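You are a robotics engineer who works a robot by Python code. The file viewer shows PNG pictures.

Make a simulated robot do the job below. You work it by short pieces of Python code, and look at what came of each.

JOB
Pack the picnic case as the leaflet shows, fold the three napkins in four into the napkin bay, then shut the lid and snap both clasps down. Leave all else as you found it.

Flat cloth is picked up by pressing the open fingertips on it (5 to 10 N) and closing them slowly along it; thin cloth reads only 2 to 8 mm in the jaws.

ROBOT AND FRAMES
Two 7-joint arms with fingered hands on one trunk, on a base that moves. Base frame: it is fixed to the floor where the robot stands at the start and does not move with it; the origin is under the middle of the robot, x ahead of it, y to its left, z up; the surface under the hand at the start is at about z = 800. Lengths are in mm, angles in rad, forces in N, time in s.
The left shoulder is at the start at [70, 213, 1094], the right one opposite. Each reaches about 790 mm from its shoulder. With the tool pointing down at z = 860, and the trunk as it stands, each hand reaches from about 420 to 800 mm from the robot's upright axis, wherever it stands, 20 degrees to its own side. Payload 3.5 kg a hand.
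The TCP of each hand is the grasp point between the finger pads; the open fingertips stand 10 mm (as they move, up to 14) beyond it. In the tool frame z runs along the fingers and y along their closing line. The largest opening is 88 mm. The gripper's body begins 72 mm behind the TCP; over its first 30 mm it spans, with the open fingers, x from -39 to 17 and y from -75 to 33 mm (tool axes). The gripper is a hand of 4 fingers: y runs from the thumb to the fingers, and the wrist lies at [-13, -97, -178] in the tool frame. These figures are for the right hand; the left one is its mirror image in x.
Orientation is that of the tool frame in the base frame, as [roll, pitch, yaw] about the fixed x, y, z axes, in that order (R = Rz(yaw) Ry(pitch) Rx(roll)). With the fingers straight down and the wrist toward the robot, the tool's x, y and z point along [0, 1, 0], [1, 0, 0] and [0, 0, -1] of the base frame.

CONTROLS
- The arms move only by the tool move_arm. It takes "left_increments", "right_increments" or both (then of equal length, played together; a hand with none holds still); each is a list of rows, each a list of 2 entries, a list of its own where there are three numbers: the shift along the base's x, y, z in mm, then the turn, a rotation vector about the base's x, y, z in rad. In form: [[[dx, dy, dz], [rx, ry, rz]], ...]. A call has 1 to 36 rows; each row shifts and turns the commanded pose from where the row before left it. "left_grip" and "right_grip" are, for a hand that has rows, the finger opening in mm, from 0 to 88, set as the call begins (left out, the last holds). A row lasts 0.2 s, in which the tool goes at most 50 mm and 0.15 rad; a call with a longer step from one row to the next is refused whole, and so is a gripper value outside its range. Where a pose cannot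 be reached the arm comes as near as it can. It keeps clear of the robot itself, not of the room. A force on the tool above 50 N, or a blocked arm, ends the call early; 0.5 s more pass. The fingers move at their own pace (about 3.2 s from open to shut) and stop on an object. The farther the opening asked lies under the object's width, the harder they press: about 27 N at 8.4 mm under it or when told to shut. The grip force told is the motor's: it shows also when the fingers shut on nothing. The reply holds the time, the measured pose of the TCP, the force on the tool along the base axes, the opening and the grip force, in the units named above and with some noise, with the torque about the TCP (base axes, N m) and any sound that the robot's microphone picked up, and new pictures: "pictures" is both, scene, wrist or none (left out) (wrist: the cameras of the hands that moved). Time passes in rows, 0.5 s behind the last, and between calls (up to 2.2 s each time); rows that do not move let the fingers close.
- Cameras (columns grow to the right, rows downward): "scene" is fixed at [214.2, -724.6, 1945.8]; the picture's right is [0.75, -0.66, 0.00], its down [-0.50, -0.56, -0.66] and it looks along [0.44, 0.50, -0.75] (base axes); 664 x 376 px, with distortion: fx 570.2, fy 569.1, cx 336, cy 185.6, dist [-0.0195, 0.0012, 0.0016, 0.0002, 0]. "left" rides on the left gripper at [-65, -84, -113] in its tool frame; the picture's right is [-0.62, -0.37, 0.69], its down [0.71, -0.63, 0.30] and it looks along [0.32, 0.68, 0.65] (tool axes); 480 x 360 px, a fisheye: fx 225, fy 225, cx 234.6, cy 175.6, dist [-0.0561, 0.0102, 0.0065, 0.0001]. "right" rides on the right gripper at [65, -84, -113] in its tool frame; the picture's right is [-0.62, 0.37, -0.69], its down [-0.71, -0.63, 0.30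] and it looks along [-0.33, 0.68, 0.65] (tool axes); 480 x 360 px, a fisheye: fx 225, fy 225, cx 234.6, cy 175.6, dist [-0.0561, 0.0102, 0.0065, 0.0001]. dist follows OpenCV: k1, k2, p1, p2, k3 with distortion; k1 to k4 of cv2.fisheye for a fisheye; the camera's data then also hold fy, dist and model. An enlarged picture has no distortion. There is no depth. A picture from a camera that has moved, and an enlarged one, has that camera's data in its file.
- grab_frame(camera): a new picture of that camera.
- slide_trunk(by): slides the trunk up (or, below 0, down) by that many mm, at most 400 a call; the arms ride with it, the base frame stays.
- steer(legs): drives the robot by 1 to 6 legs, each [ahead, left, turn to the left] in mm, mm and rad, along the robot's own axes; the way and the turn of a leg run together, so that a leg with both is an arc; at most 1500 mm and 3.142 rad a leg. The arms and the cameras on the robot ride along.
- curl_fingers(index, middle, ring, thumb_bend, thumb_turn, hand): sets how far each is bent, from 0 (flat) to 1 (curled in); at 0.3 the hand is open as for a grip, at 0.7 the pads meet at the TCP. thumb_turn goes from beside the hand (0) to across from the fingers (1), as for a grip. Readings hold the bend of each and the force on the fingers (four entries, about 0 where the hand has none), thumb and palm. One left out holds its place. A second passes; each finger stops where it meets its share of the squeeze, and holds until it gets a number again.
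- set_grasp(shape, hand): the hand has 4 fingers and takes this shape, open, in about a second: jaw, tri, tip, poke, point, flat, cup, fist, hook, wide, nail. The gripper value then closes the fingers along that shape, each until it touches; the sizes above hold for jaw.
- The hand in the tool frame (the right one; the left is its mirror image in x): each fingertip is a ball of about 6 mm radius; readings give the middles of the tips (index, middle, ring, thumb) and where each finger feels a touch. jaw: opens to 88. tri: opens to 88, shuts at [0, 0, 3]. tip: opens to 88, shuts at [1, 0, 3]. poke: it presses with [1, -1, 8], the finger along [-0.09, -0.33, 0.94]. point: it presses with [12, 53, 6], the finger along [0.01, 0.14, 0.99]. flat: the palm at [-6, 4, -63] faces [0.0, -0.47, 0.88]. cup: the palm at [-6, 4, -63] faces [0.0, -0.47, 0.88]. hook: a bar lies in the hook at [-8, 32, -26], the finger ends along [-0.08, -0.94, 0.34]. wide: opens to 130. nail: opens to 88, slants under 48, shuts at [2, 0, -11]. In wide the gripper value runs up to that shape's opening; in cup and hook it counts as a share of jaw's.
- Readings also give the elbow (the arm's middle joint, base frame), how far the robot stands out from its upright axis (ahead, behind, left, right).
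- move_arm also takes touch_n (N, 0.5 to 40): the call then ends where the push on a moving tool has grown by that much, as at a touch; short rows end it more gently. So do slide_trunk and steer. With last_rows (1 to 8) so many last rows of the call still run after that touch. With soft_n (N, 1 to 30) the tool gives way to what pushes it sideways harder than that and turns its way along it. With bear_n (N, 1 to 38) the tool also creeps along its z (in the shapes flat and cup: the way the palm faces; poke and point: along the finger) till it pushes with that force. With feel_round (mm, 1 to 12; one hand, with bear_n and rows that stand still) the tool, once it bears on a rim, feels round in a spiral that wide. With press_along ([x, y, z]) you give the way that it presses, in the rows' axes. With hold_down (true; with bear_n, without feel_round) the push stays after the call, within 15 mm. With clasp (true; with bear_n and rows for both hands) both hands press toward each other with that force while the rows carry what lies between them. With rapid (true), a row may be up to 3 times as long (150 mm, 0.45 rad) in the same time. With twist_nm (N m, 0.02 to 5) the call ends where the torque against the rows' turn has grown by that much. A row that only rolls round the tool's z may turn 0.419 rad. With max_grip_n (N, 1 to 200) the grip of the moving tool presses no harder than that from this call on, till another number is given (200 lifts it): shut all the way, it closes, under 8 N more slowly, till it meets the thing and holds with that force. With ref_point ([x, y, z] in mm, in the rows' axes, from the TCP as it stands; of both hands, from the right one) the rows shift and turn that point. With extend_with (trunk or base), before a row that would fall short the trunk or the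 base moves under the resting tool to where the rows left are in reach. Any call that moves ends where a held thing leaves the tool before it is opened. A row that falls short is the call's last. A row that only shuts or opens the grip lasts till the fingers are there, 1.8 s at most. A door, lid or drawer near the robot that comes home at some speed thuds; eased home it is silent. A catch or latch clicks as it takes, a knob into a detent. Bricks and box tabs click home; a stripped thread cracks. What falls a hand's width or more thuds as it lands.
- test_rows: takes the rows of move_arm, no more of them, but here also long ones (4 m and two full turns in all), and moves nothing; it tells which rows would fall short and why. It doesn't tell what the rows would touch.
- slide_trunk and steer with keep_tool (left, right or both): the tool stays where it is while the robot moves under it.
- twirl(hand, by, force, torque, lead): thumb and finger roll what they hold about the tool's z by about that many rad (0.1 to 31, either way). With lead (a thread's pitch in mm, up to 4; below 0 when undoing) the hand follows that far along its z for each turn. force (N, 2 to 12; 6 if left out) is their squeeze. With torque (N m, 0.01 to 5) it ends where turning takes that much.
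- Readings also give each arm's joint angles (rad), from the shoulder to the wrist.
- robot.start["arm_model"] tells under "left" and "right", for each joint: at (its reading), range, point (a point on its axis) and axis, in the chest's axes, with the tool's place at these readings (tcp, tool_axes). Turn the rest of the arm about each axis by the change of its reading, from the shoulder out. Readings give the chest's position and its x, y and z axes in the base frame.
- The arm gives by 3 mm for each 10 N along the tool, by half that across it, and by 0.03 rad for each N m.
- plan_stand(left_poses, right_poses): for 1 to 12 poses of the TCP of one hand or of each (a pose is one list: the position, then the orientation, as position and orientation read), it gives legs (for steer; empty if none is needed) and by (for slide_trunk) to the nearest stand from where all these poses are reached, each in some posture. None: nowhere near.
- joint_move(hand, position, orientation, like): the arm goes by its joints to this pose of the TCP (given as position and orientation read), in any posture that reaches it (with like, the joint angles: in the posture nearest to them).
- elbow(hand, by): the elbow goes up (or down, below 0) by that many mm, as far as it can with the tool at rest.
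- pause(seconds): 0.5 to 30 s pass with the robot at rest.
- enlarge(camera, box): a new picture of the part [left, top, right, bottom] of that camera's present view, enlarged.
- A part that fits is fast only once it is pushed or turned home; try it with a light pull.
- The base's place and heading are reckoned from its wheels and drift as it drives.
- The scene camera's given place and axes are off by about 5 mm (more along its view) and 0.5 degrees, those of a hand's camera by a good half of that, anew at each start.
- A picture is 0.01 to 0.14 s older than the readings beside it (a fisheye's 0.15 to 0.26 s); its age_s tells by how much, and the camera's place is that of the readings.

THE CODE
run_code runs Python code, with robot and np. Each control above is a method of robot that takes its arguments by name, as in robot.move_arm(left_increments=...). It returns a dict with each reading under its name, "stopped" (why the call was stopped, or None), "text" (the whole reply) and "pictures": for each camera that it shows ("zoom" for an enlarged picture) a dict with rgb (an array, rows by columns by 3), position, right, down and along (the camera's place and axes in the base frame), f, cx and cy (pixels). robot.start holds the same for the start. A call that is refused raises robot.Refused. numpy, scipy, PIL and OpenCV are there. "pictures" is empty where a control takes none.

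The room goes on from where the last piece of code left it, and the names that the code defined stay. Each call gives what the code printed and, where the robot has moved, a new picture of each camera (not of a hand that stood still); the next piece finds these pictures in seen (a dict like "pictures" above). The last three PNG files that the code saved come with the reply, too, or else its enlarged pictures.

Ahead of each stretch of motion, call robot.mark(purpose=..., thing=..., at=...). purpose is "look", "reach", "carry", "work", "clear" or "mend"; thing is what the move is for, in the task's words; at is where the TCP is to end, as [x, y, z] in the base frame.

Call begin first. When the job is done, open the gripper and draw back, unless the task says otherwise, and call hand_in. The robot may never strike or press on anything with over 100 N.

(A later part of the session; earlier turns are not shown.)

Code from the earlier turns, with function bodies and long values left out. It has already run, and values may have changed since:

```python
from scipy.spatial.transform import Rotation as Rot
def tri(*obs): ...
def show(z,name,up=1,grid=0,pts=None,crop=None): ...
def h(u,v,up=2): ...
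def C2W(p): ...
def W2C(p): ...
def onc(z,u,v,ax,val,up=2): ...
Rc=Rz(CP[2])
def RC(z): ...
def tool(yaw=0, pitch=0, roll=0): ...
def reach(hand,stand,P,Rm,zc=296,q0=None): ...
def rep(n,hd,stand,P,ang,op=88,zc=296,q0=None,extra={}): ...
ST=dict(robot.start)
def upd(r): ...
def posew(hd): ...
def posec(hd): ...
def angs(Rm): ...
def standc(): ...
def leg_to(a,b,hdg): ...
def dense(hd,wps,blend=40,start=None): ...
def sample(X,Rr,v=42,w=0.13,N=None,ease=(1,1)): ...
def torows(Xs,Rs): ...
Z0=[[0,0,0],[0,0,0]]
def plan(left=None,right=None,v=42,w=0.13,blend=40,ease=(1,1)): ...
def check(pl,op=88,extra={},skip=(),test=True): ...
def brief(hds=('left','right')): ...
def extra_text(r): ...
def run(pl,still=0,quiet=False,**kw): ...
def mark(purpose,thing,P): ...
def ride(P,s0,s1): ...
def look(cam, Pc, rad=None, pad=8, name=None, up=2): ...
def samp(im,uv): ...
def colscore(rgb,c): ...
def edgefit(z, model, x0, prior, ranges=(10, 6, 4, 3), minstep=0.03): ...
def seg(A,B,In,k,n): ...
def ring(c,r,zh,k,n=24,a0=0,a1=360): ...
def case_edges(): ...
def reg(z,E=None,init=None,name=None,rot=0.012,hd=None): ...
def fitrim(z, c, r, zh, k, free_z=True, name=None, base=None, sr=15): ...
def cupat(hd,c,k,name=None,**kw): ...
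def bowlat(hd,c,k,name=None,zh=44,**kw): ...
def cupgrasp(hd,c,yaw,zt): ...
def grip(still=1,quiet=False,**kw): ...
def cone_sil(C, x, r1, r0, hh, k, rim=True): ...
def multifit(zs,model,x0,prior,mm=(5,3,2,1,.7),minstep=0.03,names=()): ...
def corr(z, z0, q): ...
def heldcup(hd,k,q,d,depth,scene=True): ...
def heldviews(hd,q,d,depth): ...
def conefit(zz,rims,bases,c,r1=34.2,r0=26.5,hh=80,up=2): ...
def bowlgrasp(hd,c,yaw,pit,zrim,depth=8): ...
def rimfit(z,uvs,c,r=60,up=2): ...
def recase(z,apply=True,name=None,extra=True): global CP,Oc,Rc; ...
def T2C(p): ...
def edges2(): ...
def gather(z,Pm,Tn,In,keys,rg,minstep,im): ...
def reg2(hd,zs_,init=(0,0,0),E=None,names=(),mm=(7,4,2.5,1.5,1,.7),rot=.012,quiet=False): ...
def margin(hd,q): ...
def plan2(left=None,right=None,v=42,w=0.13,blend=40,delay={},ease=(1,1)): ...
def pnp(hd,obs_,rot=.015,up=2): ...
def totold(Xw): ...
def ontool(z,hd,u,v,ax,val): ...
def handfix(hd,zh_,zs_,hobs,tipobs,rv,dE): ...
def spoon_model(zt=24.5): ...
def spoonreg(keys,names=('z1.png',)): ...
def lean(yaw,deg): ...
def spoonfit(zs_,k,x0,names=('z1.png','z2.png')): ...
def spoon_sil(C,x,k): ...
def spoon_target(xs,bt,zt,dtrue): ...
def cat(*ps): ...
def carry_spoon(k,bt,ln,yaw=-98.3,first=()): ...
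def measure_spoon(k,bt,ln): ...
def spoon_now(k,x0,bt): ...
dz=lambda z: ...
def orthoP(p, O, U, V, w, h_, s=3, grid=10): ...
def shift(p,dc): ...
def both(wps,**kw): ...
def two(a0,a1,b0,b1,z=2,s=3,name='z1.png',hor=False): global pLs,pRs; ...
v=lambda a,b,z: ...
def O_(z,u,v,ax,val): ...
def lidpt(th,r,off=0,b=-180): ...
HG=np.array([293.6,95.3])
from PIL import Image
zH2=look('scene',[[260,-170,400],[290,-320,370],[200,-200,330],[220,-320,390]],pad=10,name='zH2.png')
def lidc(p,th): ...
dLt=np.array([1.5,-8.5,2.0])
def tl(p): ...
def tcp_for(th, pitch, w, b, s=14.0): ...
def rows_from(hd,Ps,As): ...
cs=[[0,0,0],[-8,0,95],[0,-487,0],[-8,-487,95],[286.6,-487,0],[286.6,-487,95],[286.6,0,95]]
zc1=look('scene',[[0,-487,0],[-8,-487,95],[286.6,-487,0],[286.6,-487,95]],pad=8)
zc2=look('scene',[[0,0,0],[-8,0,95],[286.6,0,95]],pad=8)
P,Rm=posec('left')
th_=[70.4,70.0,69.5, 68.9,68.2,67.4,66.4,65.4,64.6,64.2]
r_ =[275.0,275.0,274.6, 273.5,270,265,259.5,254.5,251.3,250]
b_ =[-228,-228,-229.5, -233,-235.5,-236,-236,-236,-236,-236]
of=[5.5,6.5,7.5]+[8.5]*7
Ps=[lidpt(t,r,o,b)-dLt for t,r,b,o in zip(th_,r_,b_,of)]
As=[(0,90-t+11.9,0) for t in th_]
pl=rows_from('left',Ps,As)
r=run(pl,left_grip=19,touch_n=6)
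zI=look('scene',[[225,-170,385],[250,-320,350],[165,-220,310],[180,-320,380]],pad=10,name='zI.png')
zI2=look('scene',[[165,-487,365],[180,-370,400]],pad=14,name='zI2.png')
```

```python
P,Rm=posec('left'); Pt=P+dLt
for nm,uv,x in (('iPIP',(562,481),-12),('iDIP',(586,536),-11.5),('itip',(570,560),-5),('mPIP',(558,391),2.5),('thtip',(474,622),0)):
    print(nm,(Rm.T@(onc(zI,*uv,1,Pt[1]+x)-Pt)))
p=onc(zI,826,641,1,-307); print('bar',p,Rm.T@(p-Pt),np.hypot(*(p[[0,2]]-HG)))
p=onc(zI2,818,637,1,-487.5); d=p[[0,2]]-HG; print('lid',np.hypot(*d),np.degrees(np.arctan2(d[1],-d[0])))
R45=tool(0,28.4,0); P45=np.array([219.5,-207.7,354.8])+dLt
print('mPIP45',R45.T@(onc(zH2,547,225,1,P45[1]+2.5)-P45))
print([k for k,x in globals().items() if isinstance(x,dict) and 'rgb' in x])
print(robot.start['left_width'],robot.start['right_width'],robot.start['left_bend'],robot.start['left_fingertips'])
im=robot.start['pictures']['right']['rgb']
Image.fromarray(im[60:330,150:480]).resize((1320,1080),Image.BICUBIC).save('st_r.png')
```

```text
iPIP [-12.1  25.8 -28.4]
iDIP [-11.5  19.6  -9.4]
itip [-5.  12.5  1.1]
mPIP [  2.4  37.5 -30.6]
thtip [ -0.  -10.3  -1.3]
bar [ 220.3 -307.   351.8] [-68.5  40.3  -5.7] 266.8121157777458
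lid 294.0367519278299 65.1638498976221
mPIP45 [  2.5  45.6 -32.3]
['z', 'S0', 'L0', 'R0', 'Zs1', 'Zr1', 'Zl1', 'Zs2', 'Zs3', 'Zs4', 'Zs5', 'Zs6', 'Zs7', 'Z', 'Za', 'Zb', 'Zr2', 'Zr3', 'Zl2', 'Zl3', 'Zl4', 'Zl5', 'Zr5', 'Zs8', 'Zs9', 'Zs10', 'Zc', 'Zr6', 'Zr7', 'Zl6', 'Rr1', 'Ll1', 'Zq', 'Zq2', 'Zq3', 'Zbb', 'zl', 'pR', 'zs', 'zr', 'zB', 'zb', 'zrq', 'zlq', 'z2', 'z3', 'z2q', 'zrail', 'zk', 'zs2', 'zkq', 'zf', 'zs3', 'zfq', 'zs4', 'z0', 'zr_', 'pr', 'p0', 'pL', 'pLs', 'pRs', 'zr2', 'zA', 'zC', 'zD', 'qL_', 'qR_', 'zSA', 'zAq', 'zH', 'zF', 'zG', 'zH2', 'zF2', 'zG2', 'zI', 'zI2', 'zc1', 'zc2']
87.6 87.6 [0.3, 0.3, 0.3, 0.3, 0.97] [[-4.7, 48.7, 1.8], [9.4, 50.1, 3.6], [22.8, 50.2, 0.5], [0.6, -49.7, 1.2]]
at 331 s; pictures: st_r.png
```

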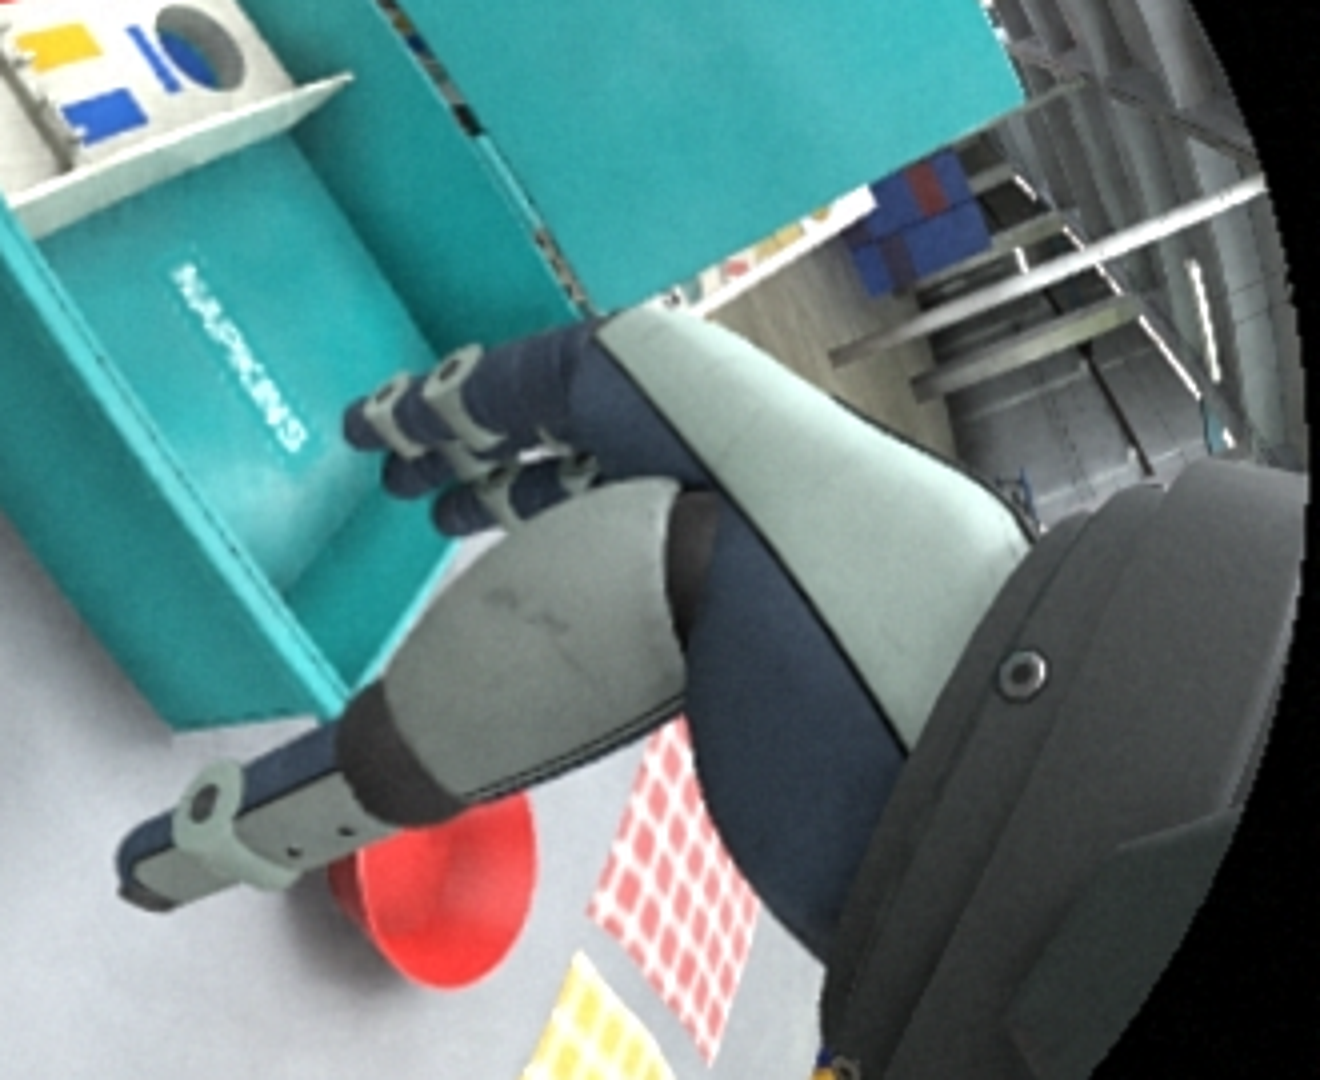

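```python
def tcp_bar(th,pitch,by,bz,b=-237.5): return lidpt(th,263.5,41,b)-tool(0,pitch,0)@np.array([0,by,bz])-dLt
P,Rm=posec('left'); print('now',P,tcp_bar(65.0,37.2,40.3,-6.0))
N=17
prof=np.array([0.5,1.0,1.4,1.8,2.2,2.6,3.0,3.3,3.6,3.8,3.9,3.9,3.9,3.7,3.1,2.2,1.1]); th_=65-np.cumsum(prof); print(th_)
w_=np.minimum(19+27.5*(np.arange(1,N+1)*0.2+0.15),88)
by=np.interp(w_,[19,45,88],[40.3,52.5,67]); bz=np.interp(th_,[20,40,52,65],[-14,-15.5,-12,-6]); pt=np.interp(th_,[20,65],[38.5,37.2])
Ps=[tcp_bar(*x) for x in zip(th_,pt,by,bz)]; As=[(0,p,0) for p in pt]
pl=rows_from('left',Ps,As); print(np.c_[np.array(Ps),w_]); check(pl,88,skip=('lid',))
mark('work','lid',Ps[-1])
r=run(pl,left_grip=88)
print(ST['left_bend'],ST['left_fingertips'])
zI=look('scene',[lidpt(20,263,41,-180),lidpt(20,263,41,-310),Ps[-1]+[-60,0,-30],Ps[-1]+[-30,0,70]],pad=8,name='zI.png')
zI2=look('scene',[lidpt(20,298,0,-487),lidpt(20,330,0,-370),[-8,-487,95]],pad=14,name='zI2.png')
```

```text
now [ 190.3 -230.   320.7] [ 189.4 -229.   320.3]
[64.5 63.5 62.1 60.3 58.1 55.5 52.5 49.2 45.6 41.8 37.9 34.  30.1 26.4 23.3 21.1 20. ]
[[ 183.7 -229.   316.7   28.6]
 [ 177.5 -229.   313.4   34.1]
 [ 169.7 -229.   309.2   39.6]
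 [ 160.3 -229.   304.1   45.1]
 [ 150.  -229.   298.3   50.6]
 [ 138.3 -229.   291.2   56.1]
 [ 125.3 -229.   282.6   61.6]
 [ 111.3 -229.   272.8   67.1]
 [  96.7 -229.   261.4   72.6]
 [  81.9 -229.   248.6   78.1]
 [  67.2 -229.   235.1   83.6]
 [  53.1 -229.   221.5   88. ]
 [  41.2 -229.   207.9   88. ]
 [  30.7 -229.   194.3   88. ]
 [  22.7 -229.   182.4   88. ]
 [  17.3 -229.   173.7   88. ]
 [  14.8 -229.   169.3   88. ]]
left rows 17 ikerr 0 [2.44, 0.24, 0.36, 2.19, 0.42, 1.02, -0.01] {'front': (37, 0, 17), 'div': (97, 0, 17), 'table': (130, 0, 17), 'leftw': (221, 12, 17)}
every row is in reach
left fingertips at the last pose, as now bent (base frame): [[621.0, -96.0, 973.0], [624.0, -81.0, 975.0], [626.0, -67.0, 976.0], [603.0, -87.0, 962.0]]
>> left_touch: [[-4.8, 42.8, 5.1], [10.3, 63.4, -15.6], -, -]
left joints allow a turn about the tool's z of: [0.0, 0.0]
left P [  14.6 -229.3  168.8] ang [-0.2 38.6  0.2] w 82.3 gf 0.0 F [ 0.2 -2.6 -3.1] ff [4.9, 6.6, 0.0, 0.1, 0.0, 0.0] q [2.45, 0.26, 0.35, 2.22, 0.42, 1.04, -0.01]
t 335.3 stopped None stand [-553.2 -399.6    0.2] chest z 1096.8
[0.32, 0.28, 0.3, 0.28, 0.97] [[-5.3, 47.7, 3.3], [9.6, 52.9, 1.9], [23.6, 51.4, -0.3], [0.1, -50.5, 0.4]]
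at 335 s; pictures: scene, left, zI.png, zI2.png
```

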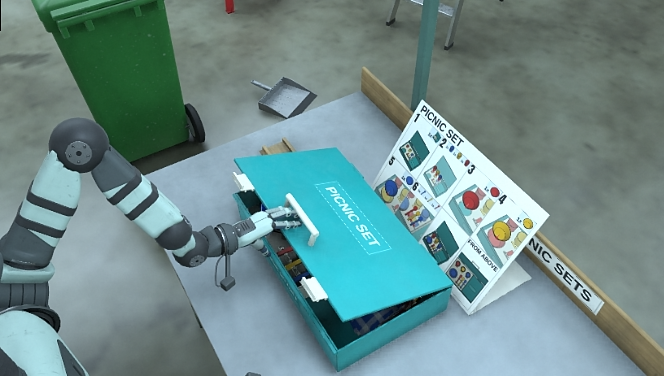

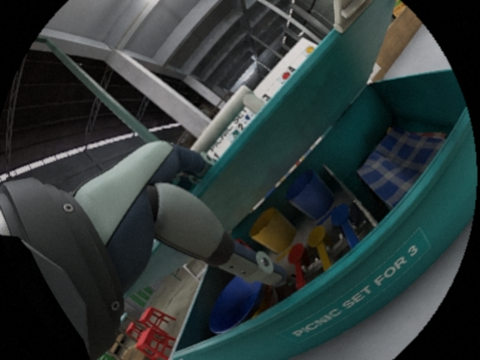

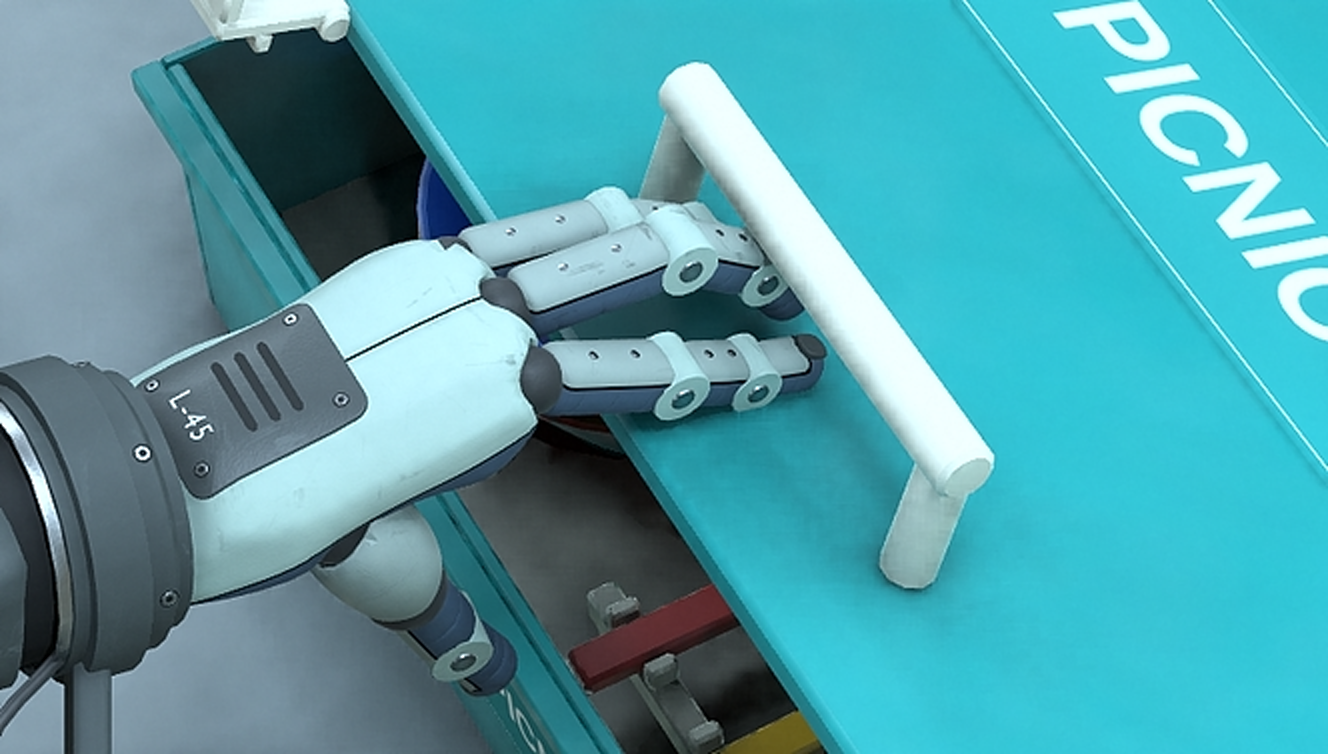

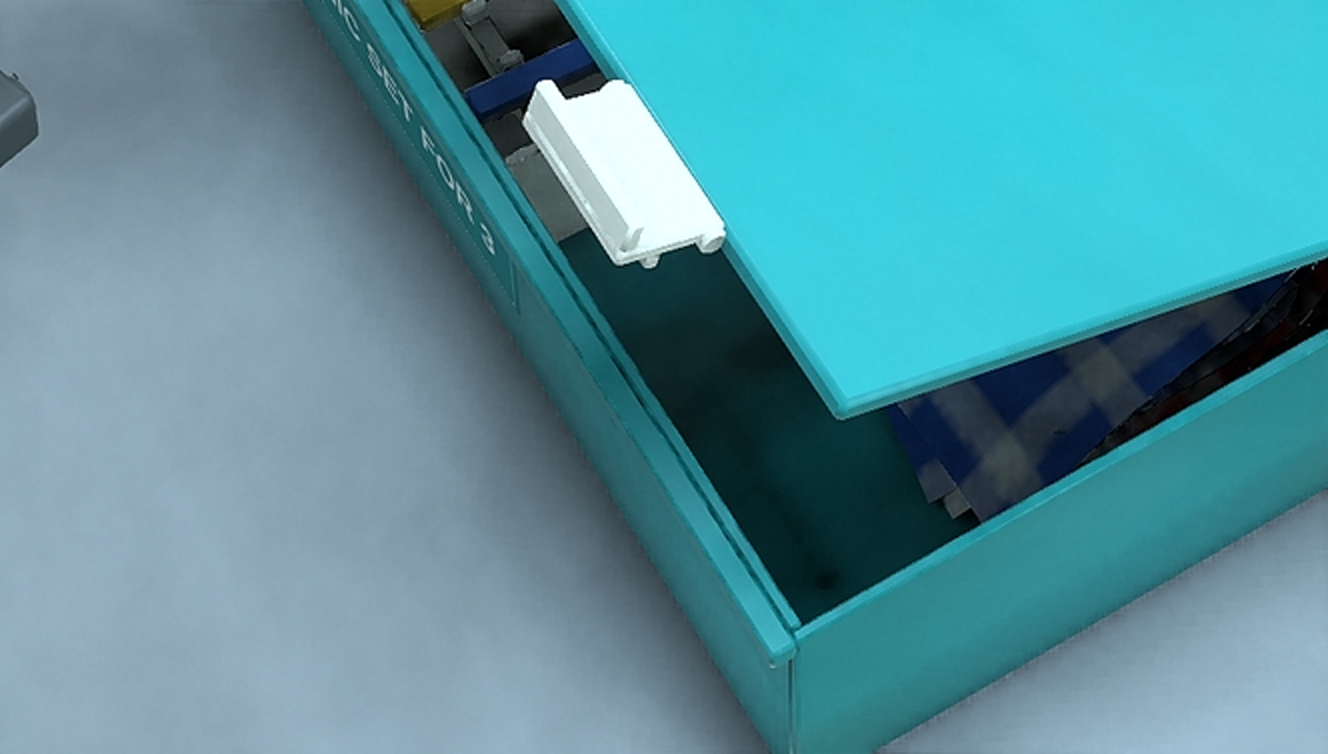

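```python
P,Rm=posec('left'); Pt=P+dLt
print('lip corner',onc(zI2,772,658,2,95),'left lip corner',onc(zI,132,70,2,95))
p=onc(zI2,840,417,1,-487.5); d=p[[0,2]]-HG; print('lid',np.hypot(*d),np.degrees(np.arctan2(d[1],-d[0])))
p=onc(zI,968,477,1,-307); print('bar',p,Rm.T@(p-Pt),np.hypot(*(p[[0,2]]-HG)))
for nm,uv,x in (('iPIP',(683,398),-12),('iDIP',(757,393),-11.5),('itip',(796,364),-5),('mPIP',(690,271),2.5),('mDIP',(767,287),3),('thtip',(488,664),0)):
    p=onc(zI,*uv,1,Pt[1]+x); print(nm,(Rm.T@(p-Pt)),p)
zL=look('left',[[-8,-487,95],[0,-487,0],[0,-200,0],[-8,-150,95],lidpt(20,330,0,-400)],pad=8,name='zL.png')
th_=np.array([19.3,17.8,15.8,13.4,10.8,8.3,6.0,4.1,2.6,1.6,1.0]); pt=np.interp(th_,[1,20],[55,38.6]); bz=np.interp(th_,[1,20],[-11.5,-14]); by=np.interp(th_,[1,20],[66.5,67])
Ps=[tcp_bar(*x) for x in zip(th_,pt,by,bz)]; As=[(0,p,0) for p in pt]
pl=rows_from('left',Ps,As); print(np.array(Ps)); check(pl,88,skip=('lid',))
for Pp,a in zip(Ps,As): print((Pp+dLt+tool(*a)@[0,-50.5,0.4])[[0,2]],end=' ')
print()
# right hand, shape point
TP=np.array([12,52.2,0.])
for yaw in (0,15,30):
  for nm,X,p_ in (('above',[-24,-407,125],15),('end',[-17.5,-407,78],27)):
    R_=tool(yaw,p_,0); Pq=np.array(X)-R_@TP
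    q,e,er,arm=reach('right',standc(),Pq,R_,296,np.array(ST['right_joint angles'])); print(yaw,nm,Pq,round(e),round(er,2),np.round(q,2).tolist(),'cam',Pq+R_@[65,-84,-113])
print('left cam',Ps[-1]+dLt+tool(*As[-1])@[-65,-84,-113])
```

```text
lip corner [  -7.7 -489.2   95. ] left lip corner [-7.6  0.1 95. ]
lid 298.8261878608454 20.59240967070627
bar [  61.5 -307.   227.7] [-69.   71.2 -16.2] 267.19781147867934
iPIP [-11.9  34.7 -29. ] [  25.1 -249.8  215.1]
iDIP [-11.4  41.8 -10.4] [  42.2 -249.3  205. ]
itip [-4.9 48.2  1.6] [  54.7 -242.8  199.6]
mPIP [  2.7  55.5 -37.8] [  35.9 -235.3  234.9]
mDIP [  3.2  58.5 -13.8] [  53.2 -234.8  218.1]
thtip [ -0.1 -49.2   0.4] [ -22.2 -237.8  139.8]
[[  13.8 -229.   166. ]
 [  11.7 -229.   159. ]
 [   9.2 -229.   149.6]
 [   6.6 -229.   138.2]
 [   4.3 -229.   125.7]
 [   2.6 -229.   113.6]
 [   1.5 -229.   102.4]
 [   0.9 -229.    93.1]
 [   0.7 -229.    85.7]
 [   0.6 -229.    80.8]
 [   0.6 -229.    77.8]]
left rows 11 ikerr 0 [1.95, 0.17, 0.31, 2.07, 0.42, 1.69, 0.06] {'front': (11, 0, 11), 'table': (29, 0, 11), 'div': (65, 0, 9), 'leftw': (197, 17, 10)}
every row is in reach
left fingertips at the last pose, as now bent (base frame): [[625.0, -96.0, 914.0], [630.0, -82.0, 919.0], [630.0, -68.0, 919.0], [570.0, -81.0, 835.0]]
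[-23.5 135.7] [-24.9 127.9] [-26.4 117.4] [-27.7 104.6] [-28.6  90.8] [-28.9  77.4] [-28.7  65. ] [-28.1  54.8] [-27.4  46.8] [-26.9  41.4] [-26.5  38.2] 
0 above [ -74.4 -419.   111.5] 0 0.0 [2.32, -0.07, 0.9, 2.12, 1.06, 0.47, 0.56] cam [-184.8 -354.   198.9]
0 end [ -64.  -419.    54.3] 0 0.0 [2.07, -0.31, 0.75, 2.05, 1.34, 0.79, 0.95] cam [-190.2 -354.   116.9]
15 above [ -69.6 -431.6  111.5] 0 0.0 [2.27, 0.22, 0.86, 2.19, 0.78, 0.62, 0.01] cam [-193.  -397.4  198.9]
15 end [ -59.3 -430.6   54.3] 0 0.0 [2.02, 0.15, 0.75, 2.17, 0.72, 1.1, -0.0] cam [-198.  -400.5  116.9]
30 above [ -61.7 -442.6  111.5] 0 0.0 [2.2, 0.51, 0.83, 2.17, 0.44, 0.53, -0.64] cam [-189.8 -441.5  198.9]
30 end [ -51.8 -440.6   54.3] 0 0.0 [1.89, 0.58, 0.69, 2.15, -0.18, 0.83, -1.22] cam [-193.5 -447.4  116.9]
left cam [-138.6 -302.5   75.8]
at 335 s; pictures: scene, zL.png
```

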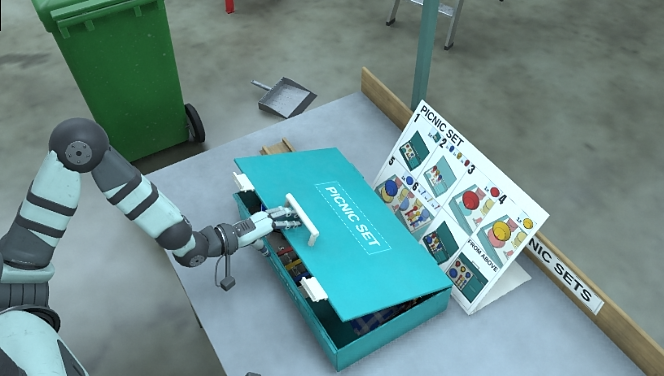

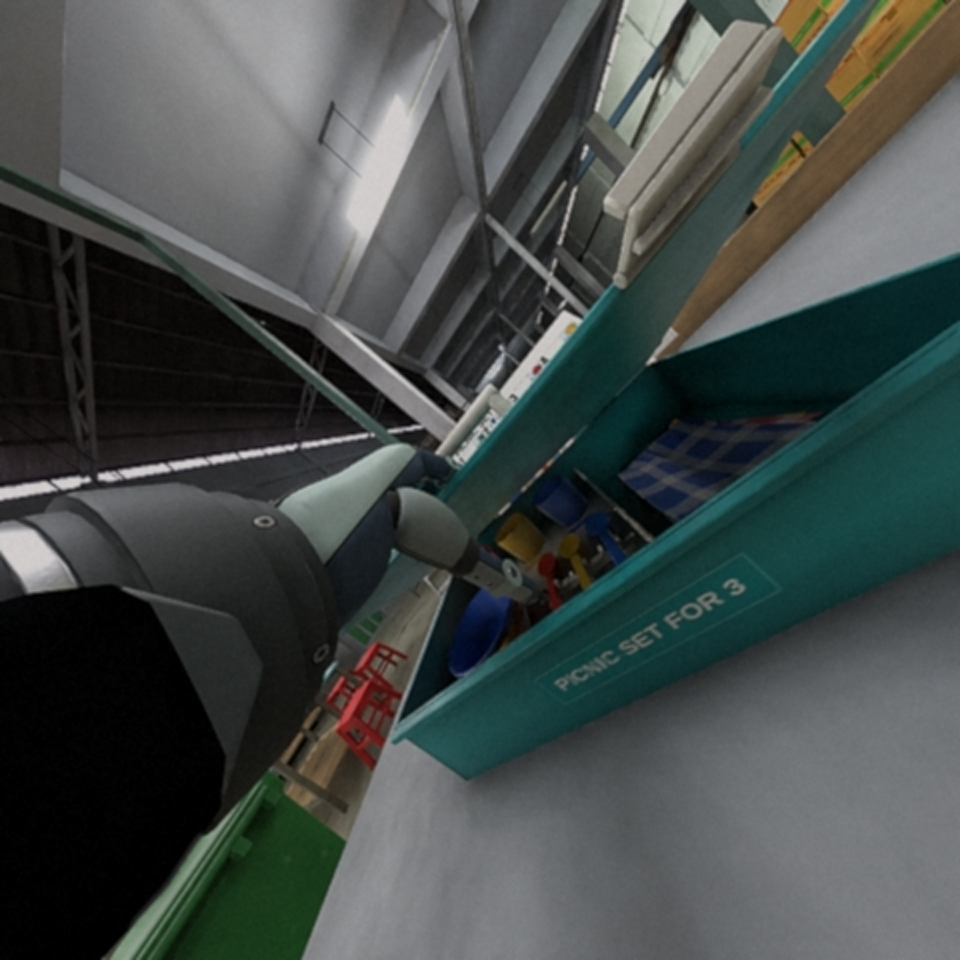

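```python
mark('work','lid',Ps[-1]+[0,0,-8])
r=run(pl,max_grip_n=200)
F=np.array(ST['left_wrist_force'])@Rc
if r['stopped'] is None and np.linalg.norm(F)<9:
    r=upd(robot.move_arm(left_increments=[Z0]*6,bear_n=18,press_along=[0,0,-1],hold_down=True)); extra_text(r); brief(['left'])
print(ST['left_bend'],ST['left_fingertips'])
zI=look('scene',[lidpt(0,263,41,-180),lidpt(0,263,41,-310),Ps[-1]+[-60,0,-30],Ps[-1]+[-30,0,70]],pad=8,name='zI.png')
zI2=look('scene',[lidpt(0,298,0,-487),lidpt(0,335,15,-370),[-8,-487,60]],pad=8,name='zI2.png')
zR=look('right',[[-8,-487,95],[0,-487,0],[-40,-370,115],[40,-487,95]],pad=8,name='zR.png')
```

```text
>> left_touch: [-, [9.1, 61.0, -12.9], -, -]
left joints allow a turn about the tool's z of: [0.524, -1.396]
left P [   0.6 -227.9   77.3] ang [ 0.5 55.3 -0.4] w 81.6 gf 0.0 F [-2.5 -0.3 -3.4] ff [0.0, 2.5, 0.0, 0.0, 0.1, 0.1] q [1.96, 0.16, 0.27, 2.09, 0.35, 1.72, 0.04]
t 338.0 stopped None stand [-553.2 -399.6    0.2] chest z 1096.8
>> left_touch: [[-5.0, 50.6, 1.7], [10.2, 51.4, 3.8], [23.1, 49.6, 1.0], -]
left joints allow a turn about the tool's z of: [0.698, -1.92]
heard: thud
left P [   1.2 -228.6   61.1] ang [ 0.2 57.3  0.1] w 83.5 gf 0.0 F [-1.9  0.7 16.5] ff [6.1, 7.0, 4.1, 0.0, 0.1, 0.0] q [1.88, 0.14, 0.26, 2.02, 0.34, 1.77, 0.05]
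t 339.8 stopped None stand [-553.2 -399.6    0.2] chest z 1097.1
[0.27, 0.27, 0.28, 0.25, 0.97] [[-5.6, 54.7, 0.0], [10.3, 55.6, 1.6], [23.0, 53.4, -1.8], [0.2, -51.1, 1.0]]
at 340 s; pictures: scene, left, zI.png, zI2.png, zR.png
```

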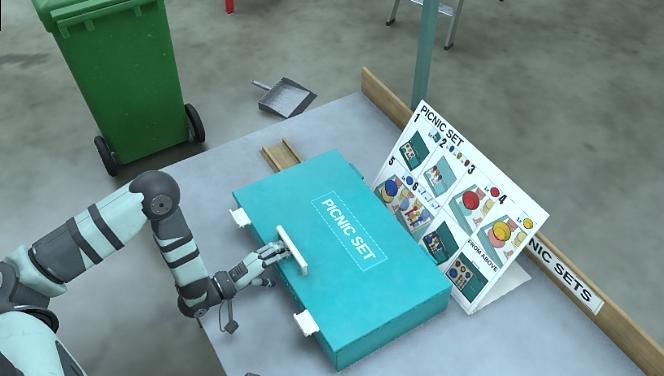

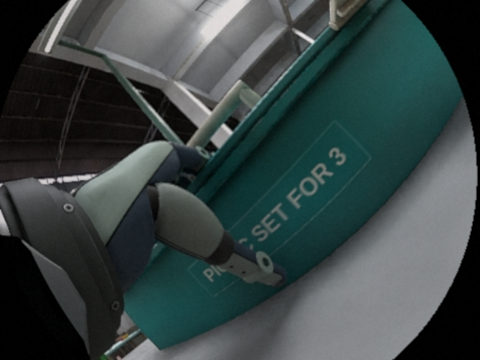

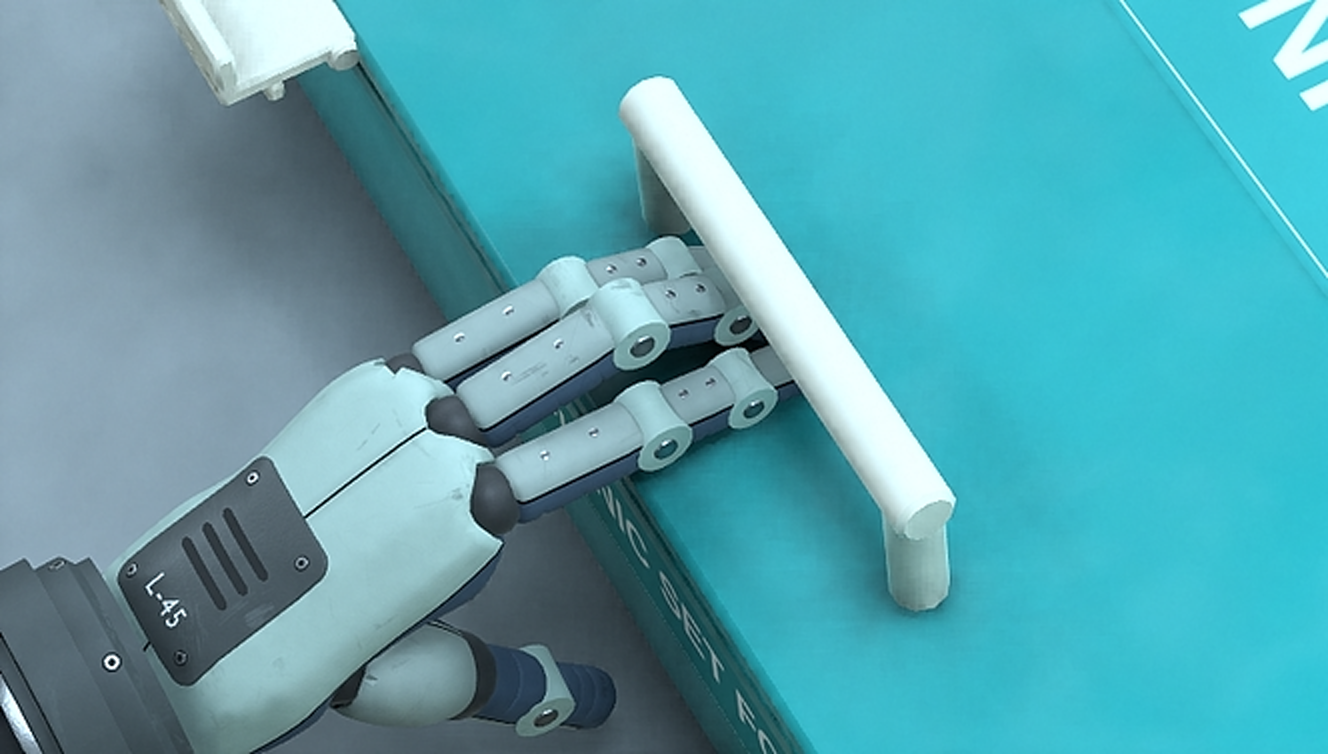

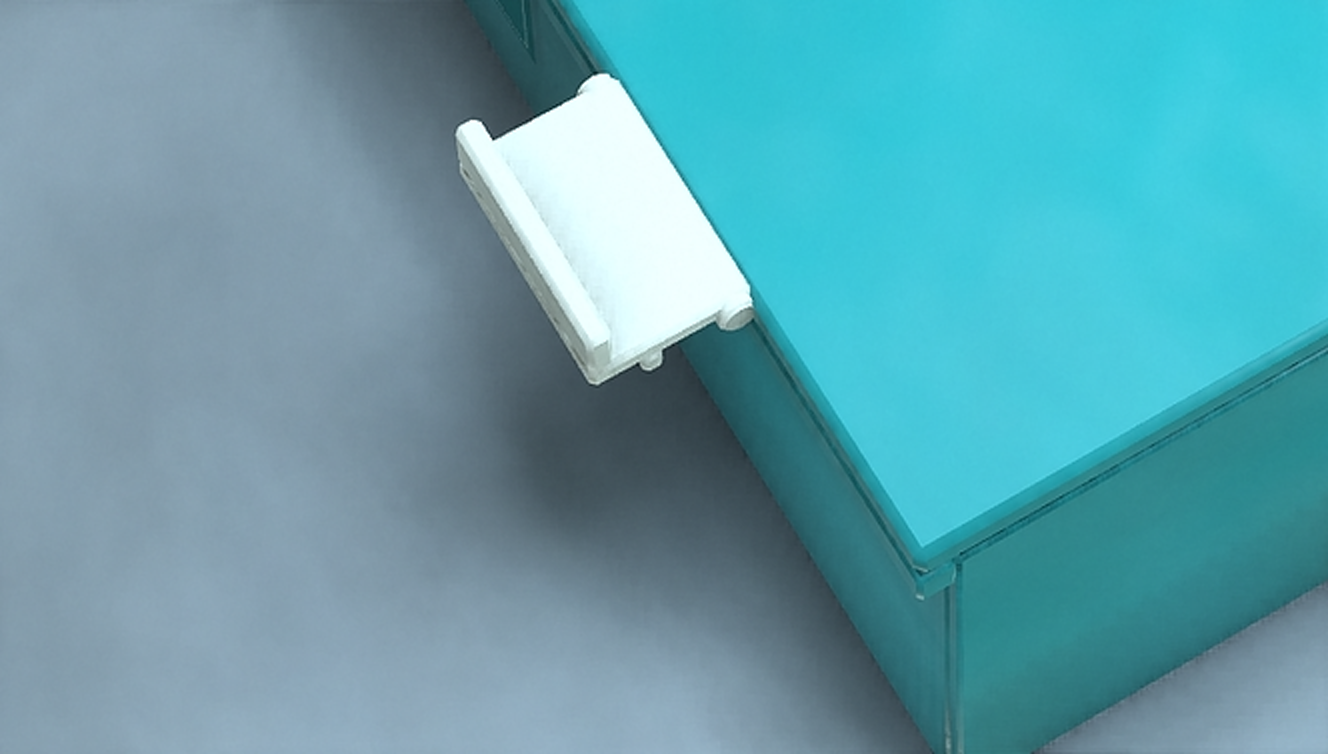

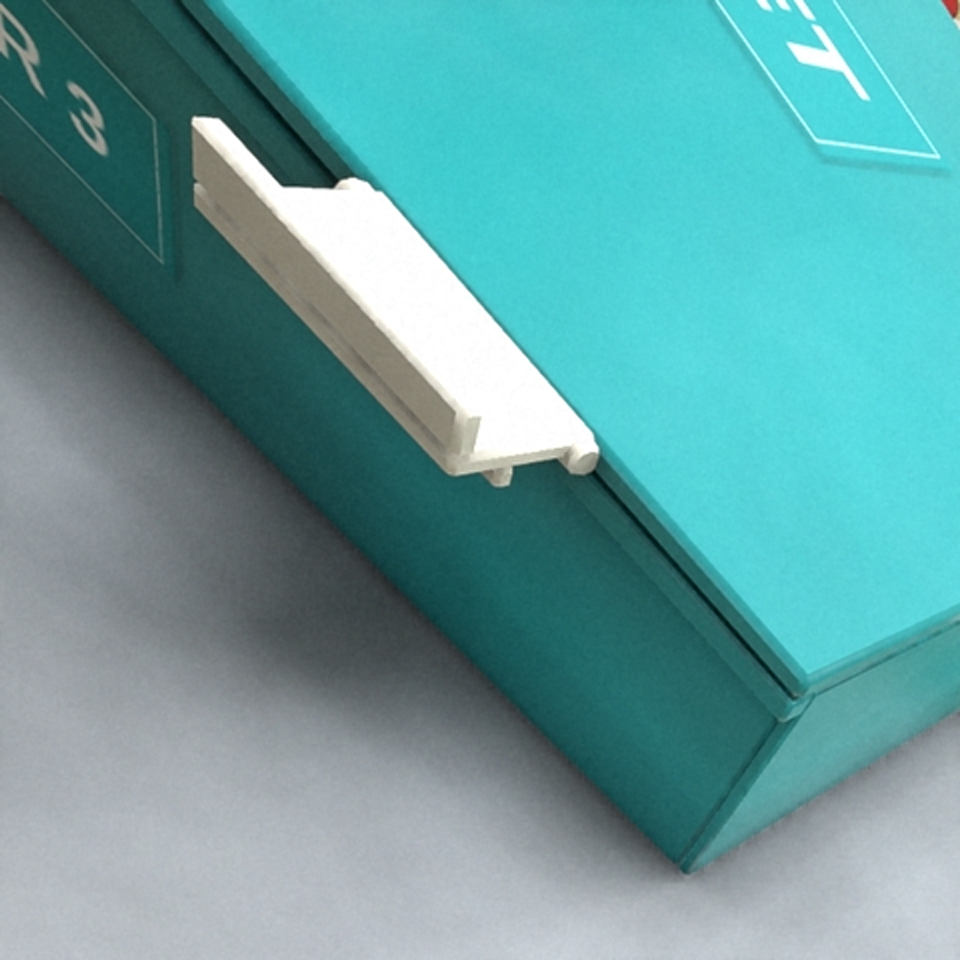

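```python
zc1=look('scene',[[0,-487,0],[-8,-487,95],[286.6,-487,0],[286.6,-487,95]],pad=8); show(zc1,'c1.png',2,pts=C2W(cs))
lipc=onc(zI2,918,587,2,95); print('lip',lipc)
S_={'barrel':(738,318),'tab_o':(592,345),'tab_i':(609,341),'flapend':(595,384),'rib':(652,368),'tabL':(458,129),'lidc':(922,548),'lip':(918,587),'txt':(534,62)}
R_={'barrel':(585,459),'tab_o':(457,413),'tab_i':(481,418),'flapend':(458,473),'rib':(503,483),'tabL':(194,120),'lidc':(808,676),'lip':(781,712),'txt':(164,262)}
txt=onc(zI2,534,62,0,0.3); print('txt',txt)
qR,dR=pnp('right',[(zR,[0.3,-488,0],(687,872)),(zR,lipc,(781,712)),(zR,txt,(164,262))],rot=.006)
for k in S_:
    X,e=tri((zI2,*h(*S_[k])),(qR,*h(*R_[k]))); print(k,W2C(X),e,'| b=-430:',onc(zI2,*S_[k],1,-430),onc(qR,*R_[k],1,-430))
zLc=look('left',[[-40,-380,115],[-8,-430,80],[0,-380,60]],pad=10,name='zLc.png')
```

```text
lip [  -8.2 -489.5   95. ]
txt [   0.3 -326.9   23.1]
right true-told [ 5.6 -7.4 -5.5] rot [-0.7, 2.57, 0.54] res [0.5 0.9 0.5]
barrel [ -11.6 -434.5  103.8] [0.9, 0.9] | b=-430: [ -10.  -430.    96.4] [  -4. -430.   95.]
tab_o [ -39.  -432.6  117.9] [0.9, 0.9] | b=-430: [ -38.6 -430.   114.6] [ -34.9 -430.   112.7]
tab_i [ -36.2 -433.9  118.3] [1.2, 1.2] | b=-430: [ -35.3 -430.   112.8] [ -30.1 -430.   110.7]
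flapend [ -40. -435.  108.] [1.3, 1.3] | b=-430: [ -38.7 -430.   100.5] [ -32.8 -430.    98. ]
rib [ -28.5 -433.7  100.7] [1.0, 1.0] | b=-430: [ -27.5 -430.    95.2] [ -22.6 -430.    92.9]
tabL [ -37.9 -383.1  115.6] [2.0, 2.0] | b=-430: [ -58.4 -430.   207.2] [ -72.4 -430.   160.9]
lidc [  -7.  -489.   107.3] [0.2, 0.2] | b=-430: [  26.7 -430.   -31.8] [ 158.7 -430.   -73.4]
lip [  -7.8 -488.8   93.3] [0.1, 0.1] | b=-430: [  25.6 -430.   -47.4] [ 155.5 -430.  -100.5]
txt [   0.  -327.5   24.3] [0.0, 0.0] | b=-430: [ -43.9 -430.   215.5] [ -76.7 -430.   143.4]
at 340 s; pictures: c1.png, zLc.png
```

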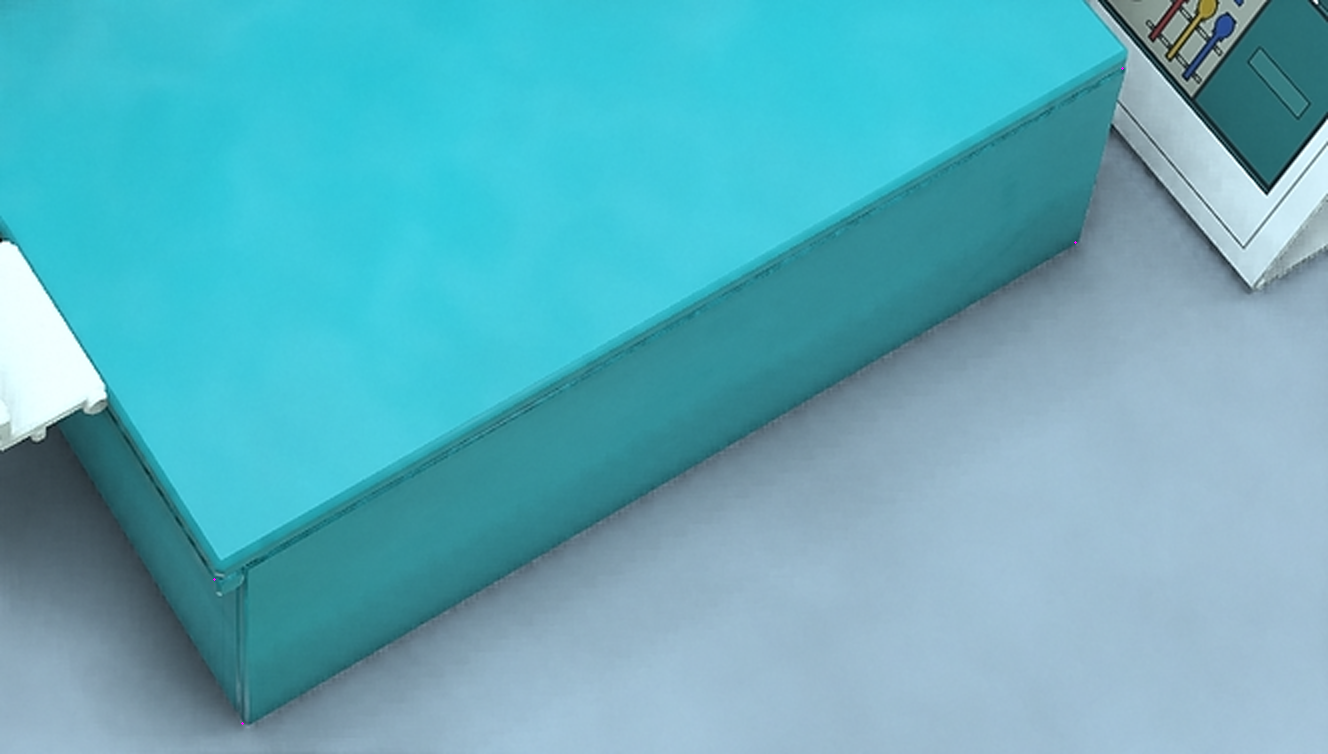

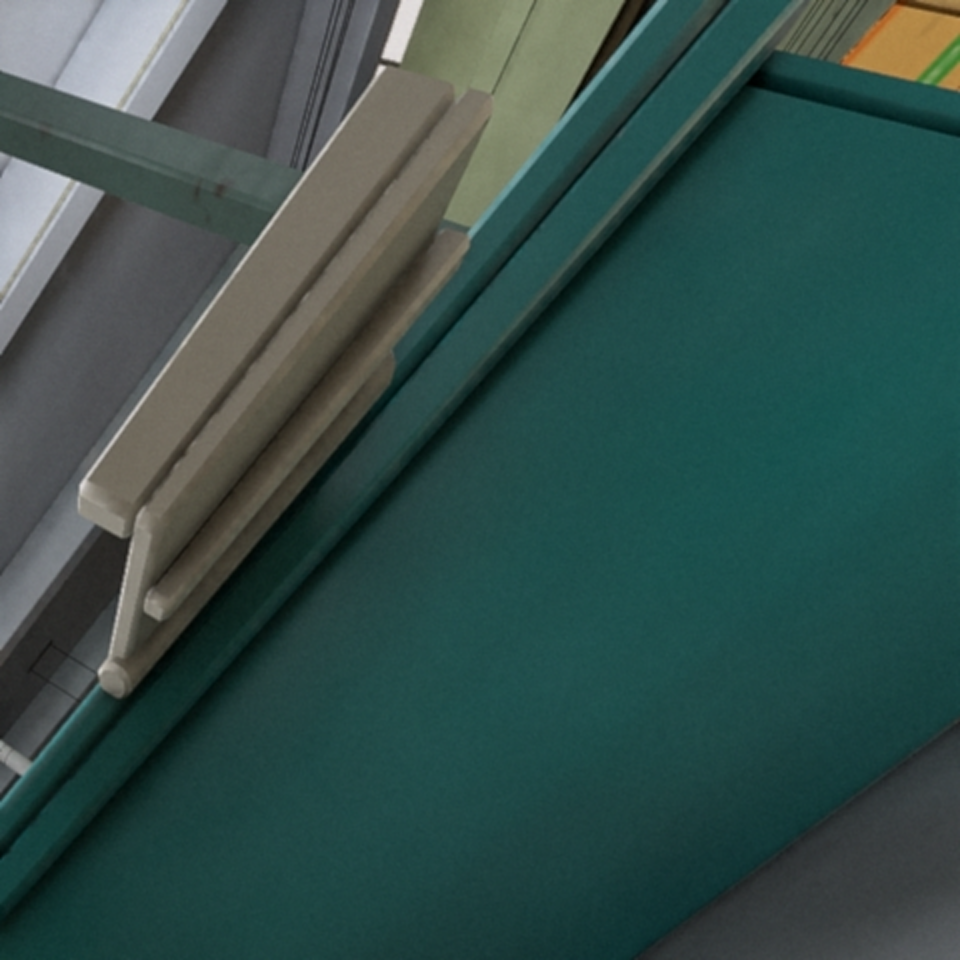

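```python
zLa=look('left',[[0,0,0],[-8,0,95]],pad=14,name='zLa.png')
zLb=look('left',[[0,-327,23],[0,-327,62],[0,-250,0],[0,-400,0]],pad=10,name='zLb.png')
zSt=look('scene',[[0,-340,0],[0,-150,0],[0,-150,95],[0,-340,95]],pad=4,name='zSt.png')
```

```text
at 340 s; pictures: zLa.png, zLb.png, zSt.png
```

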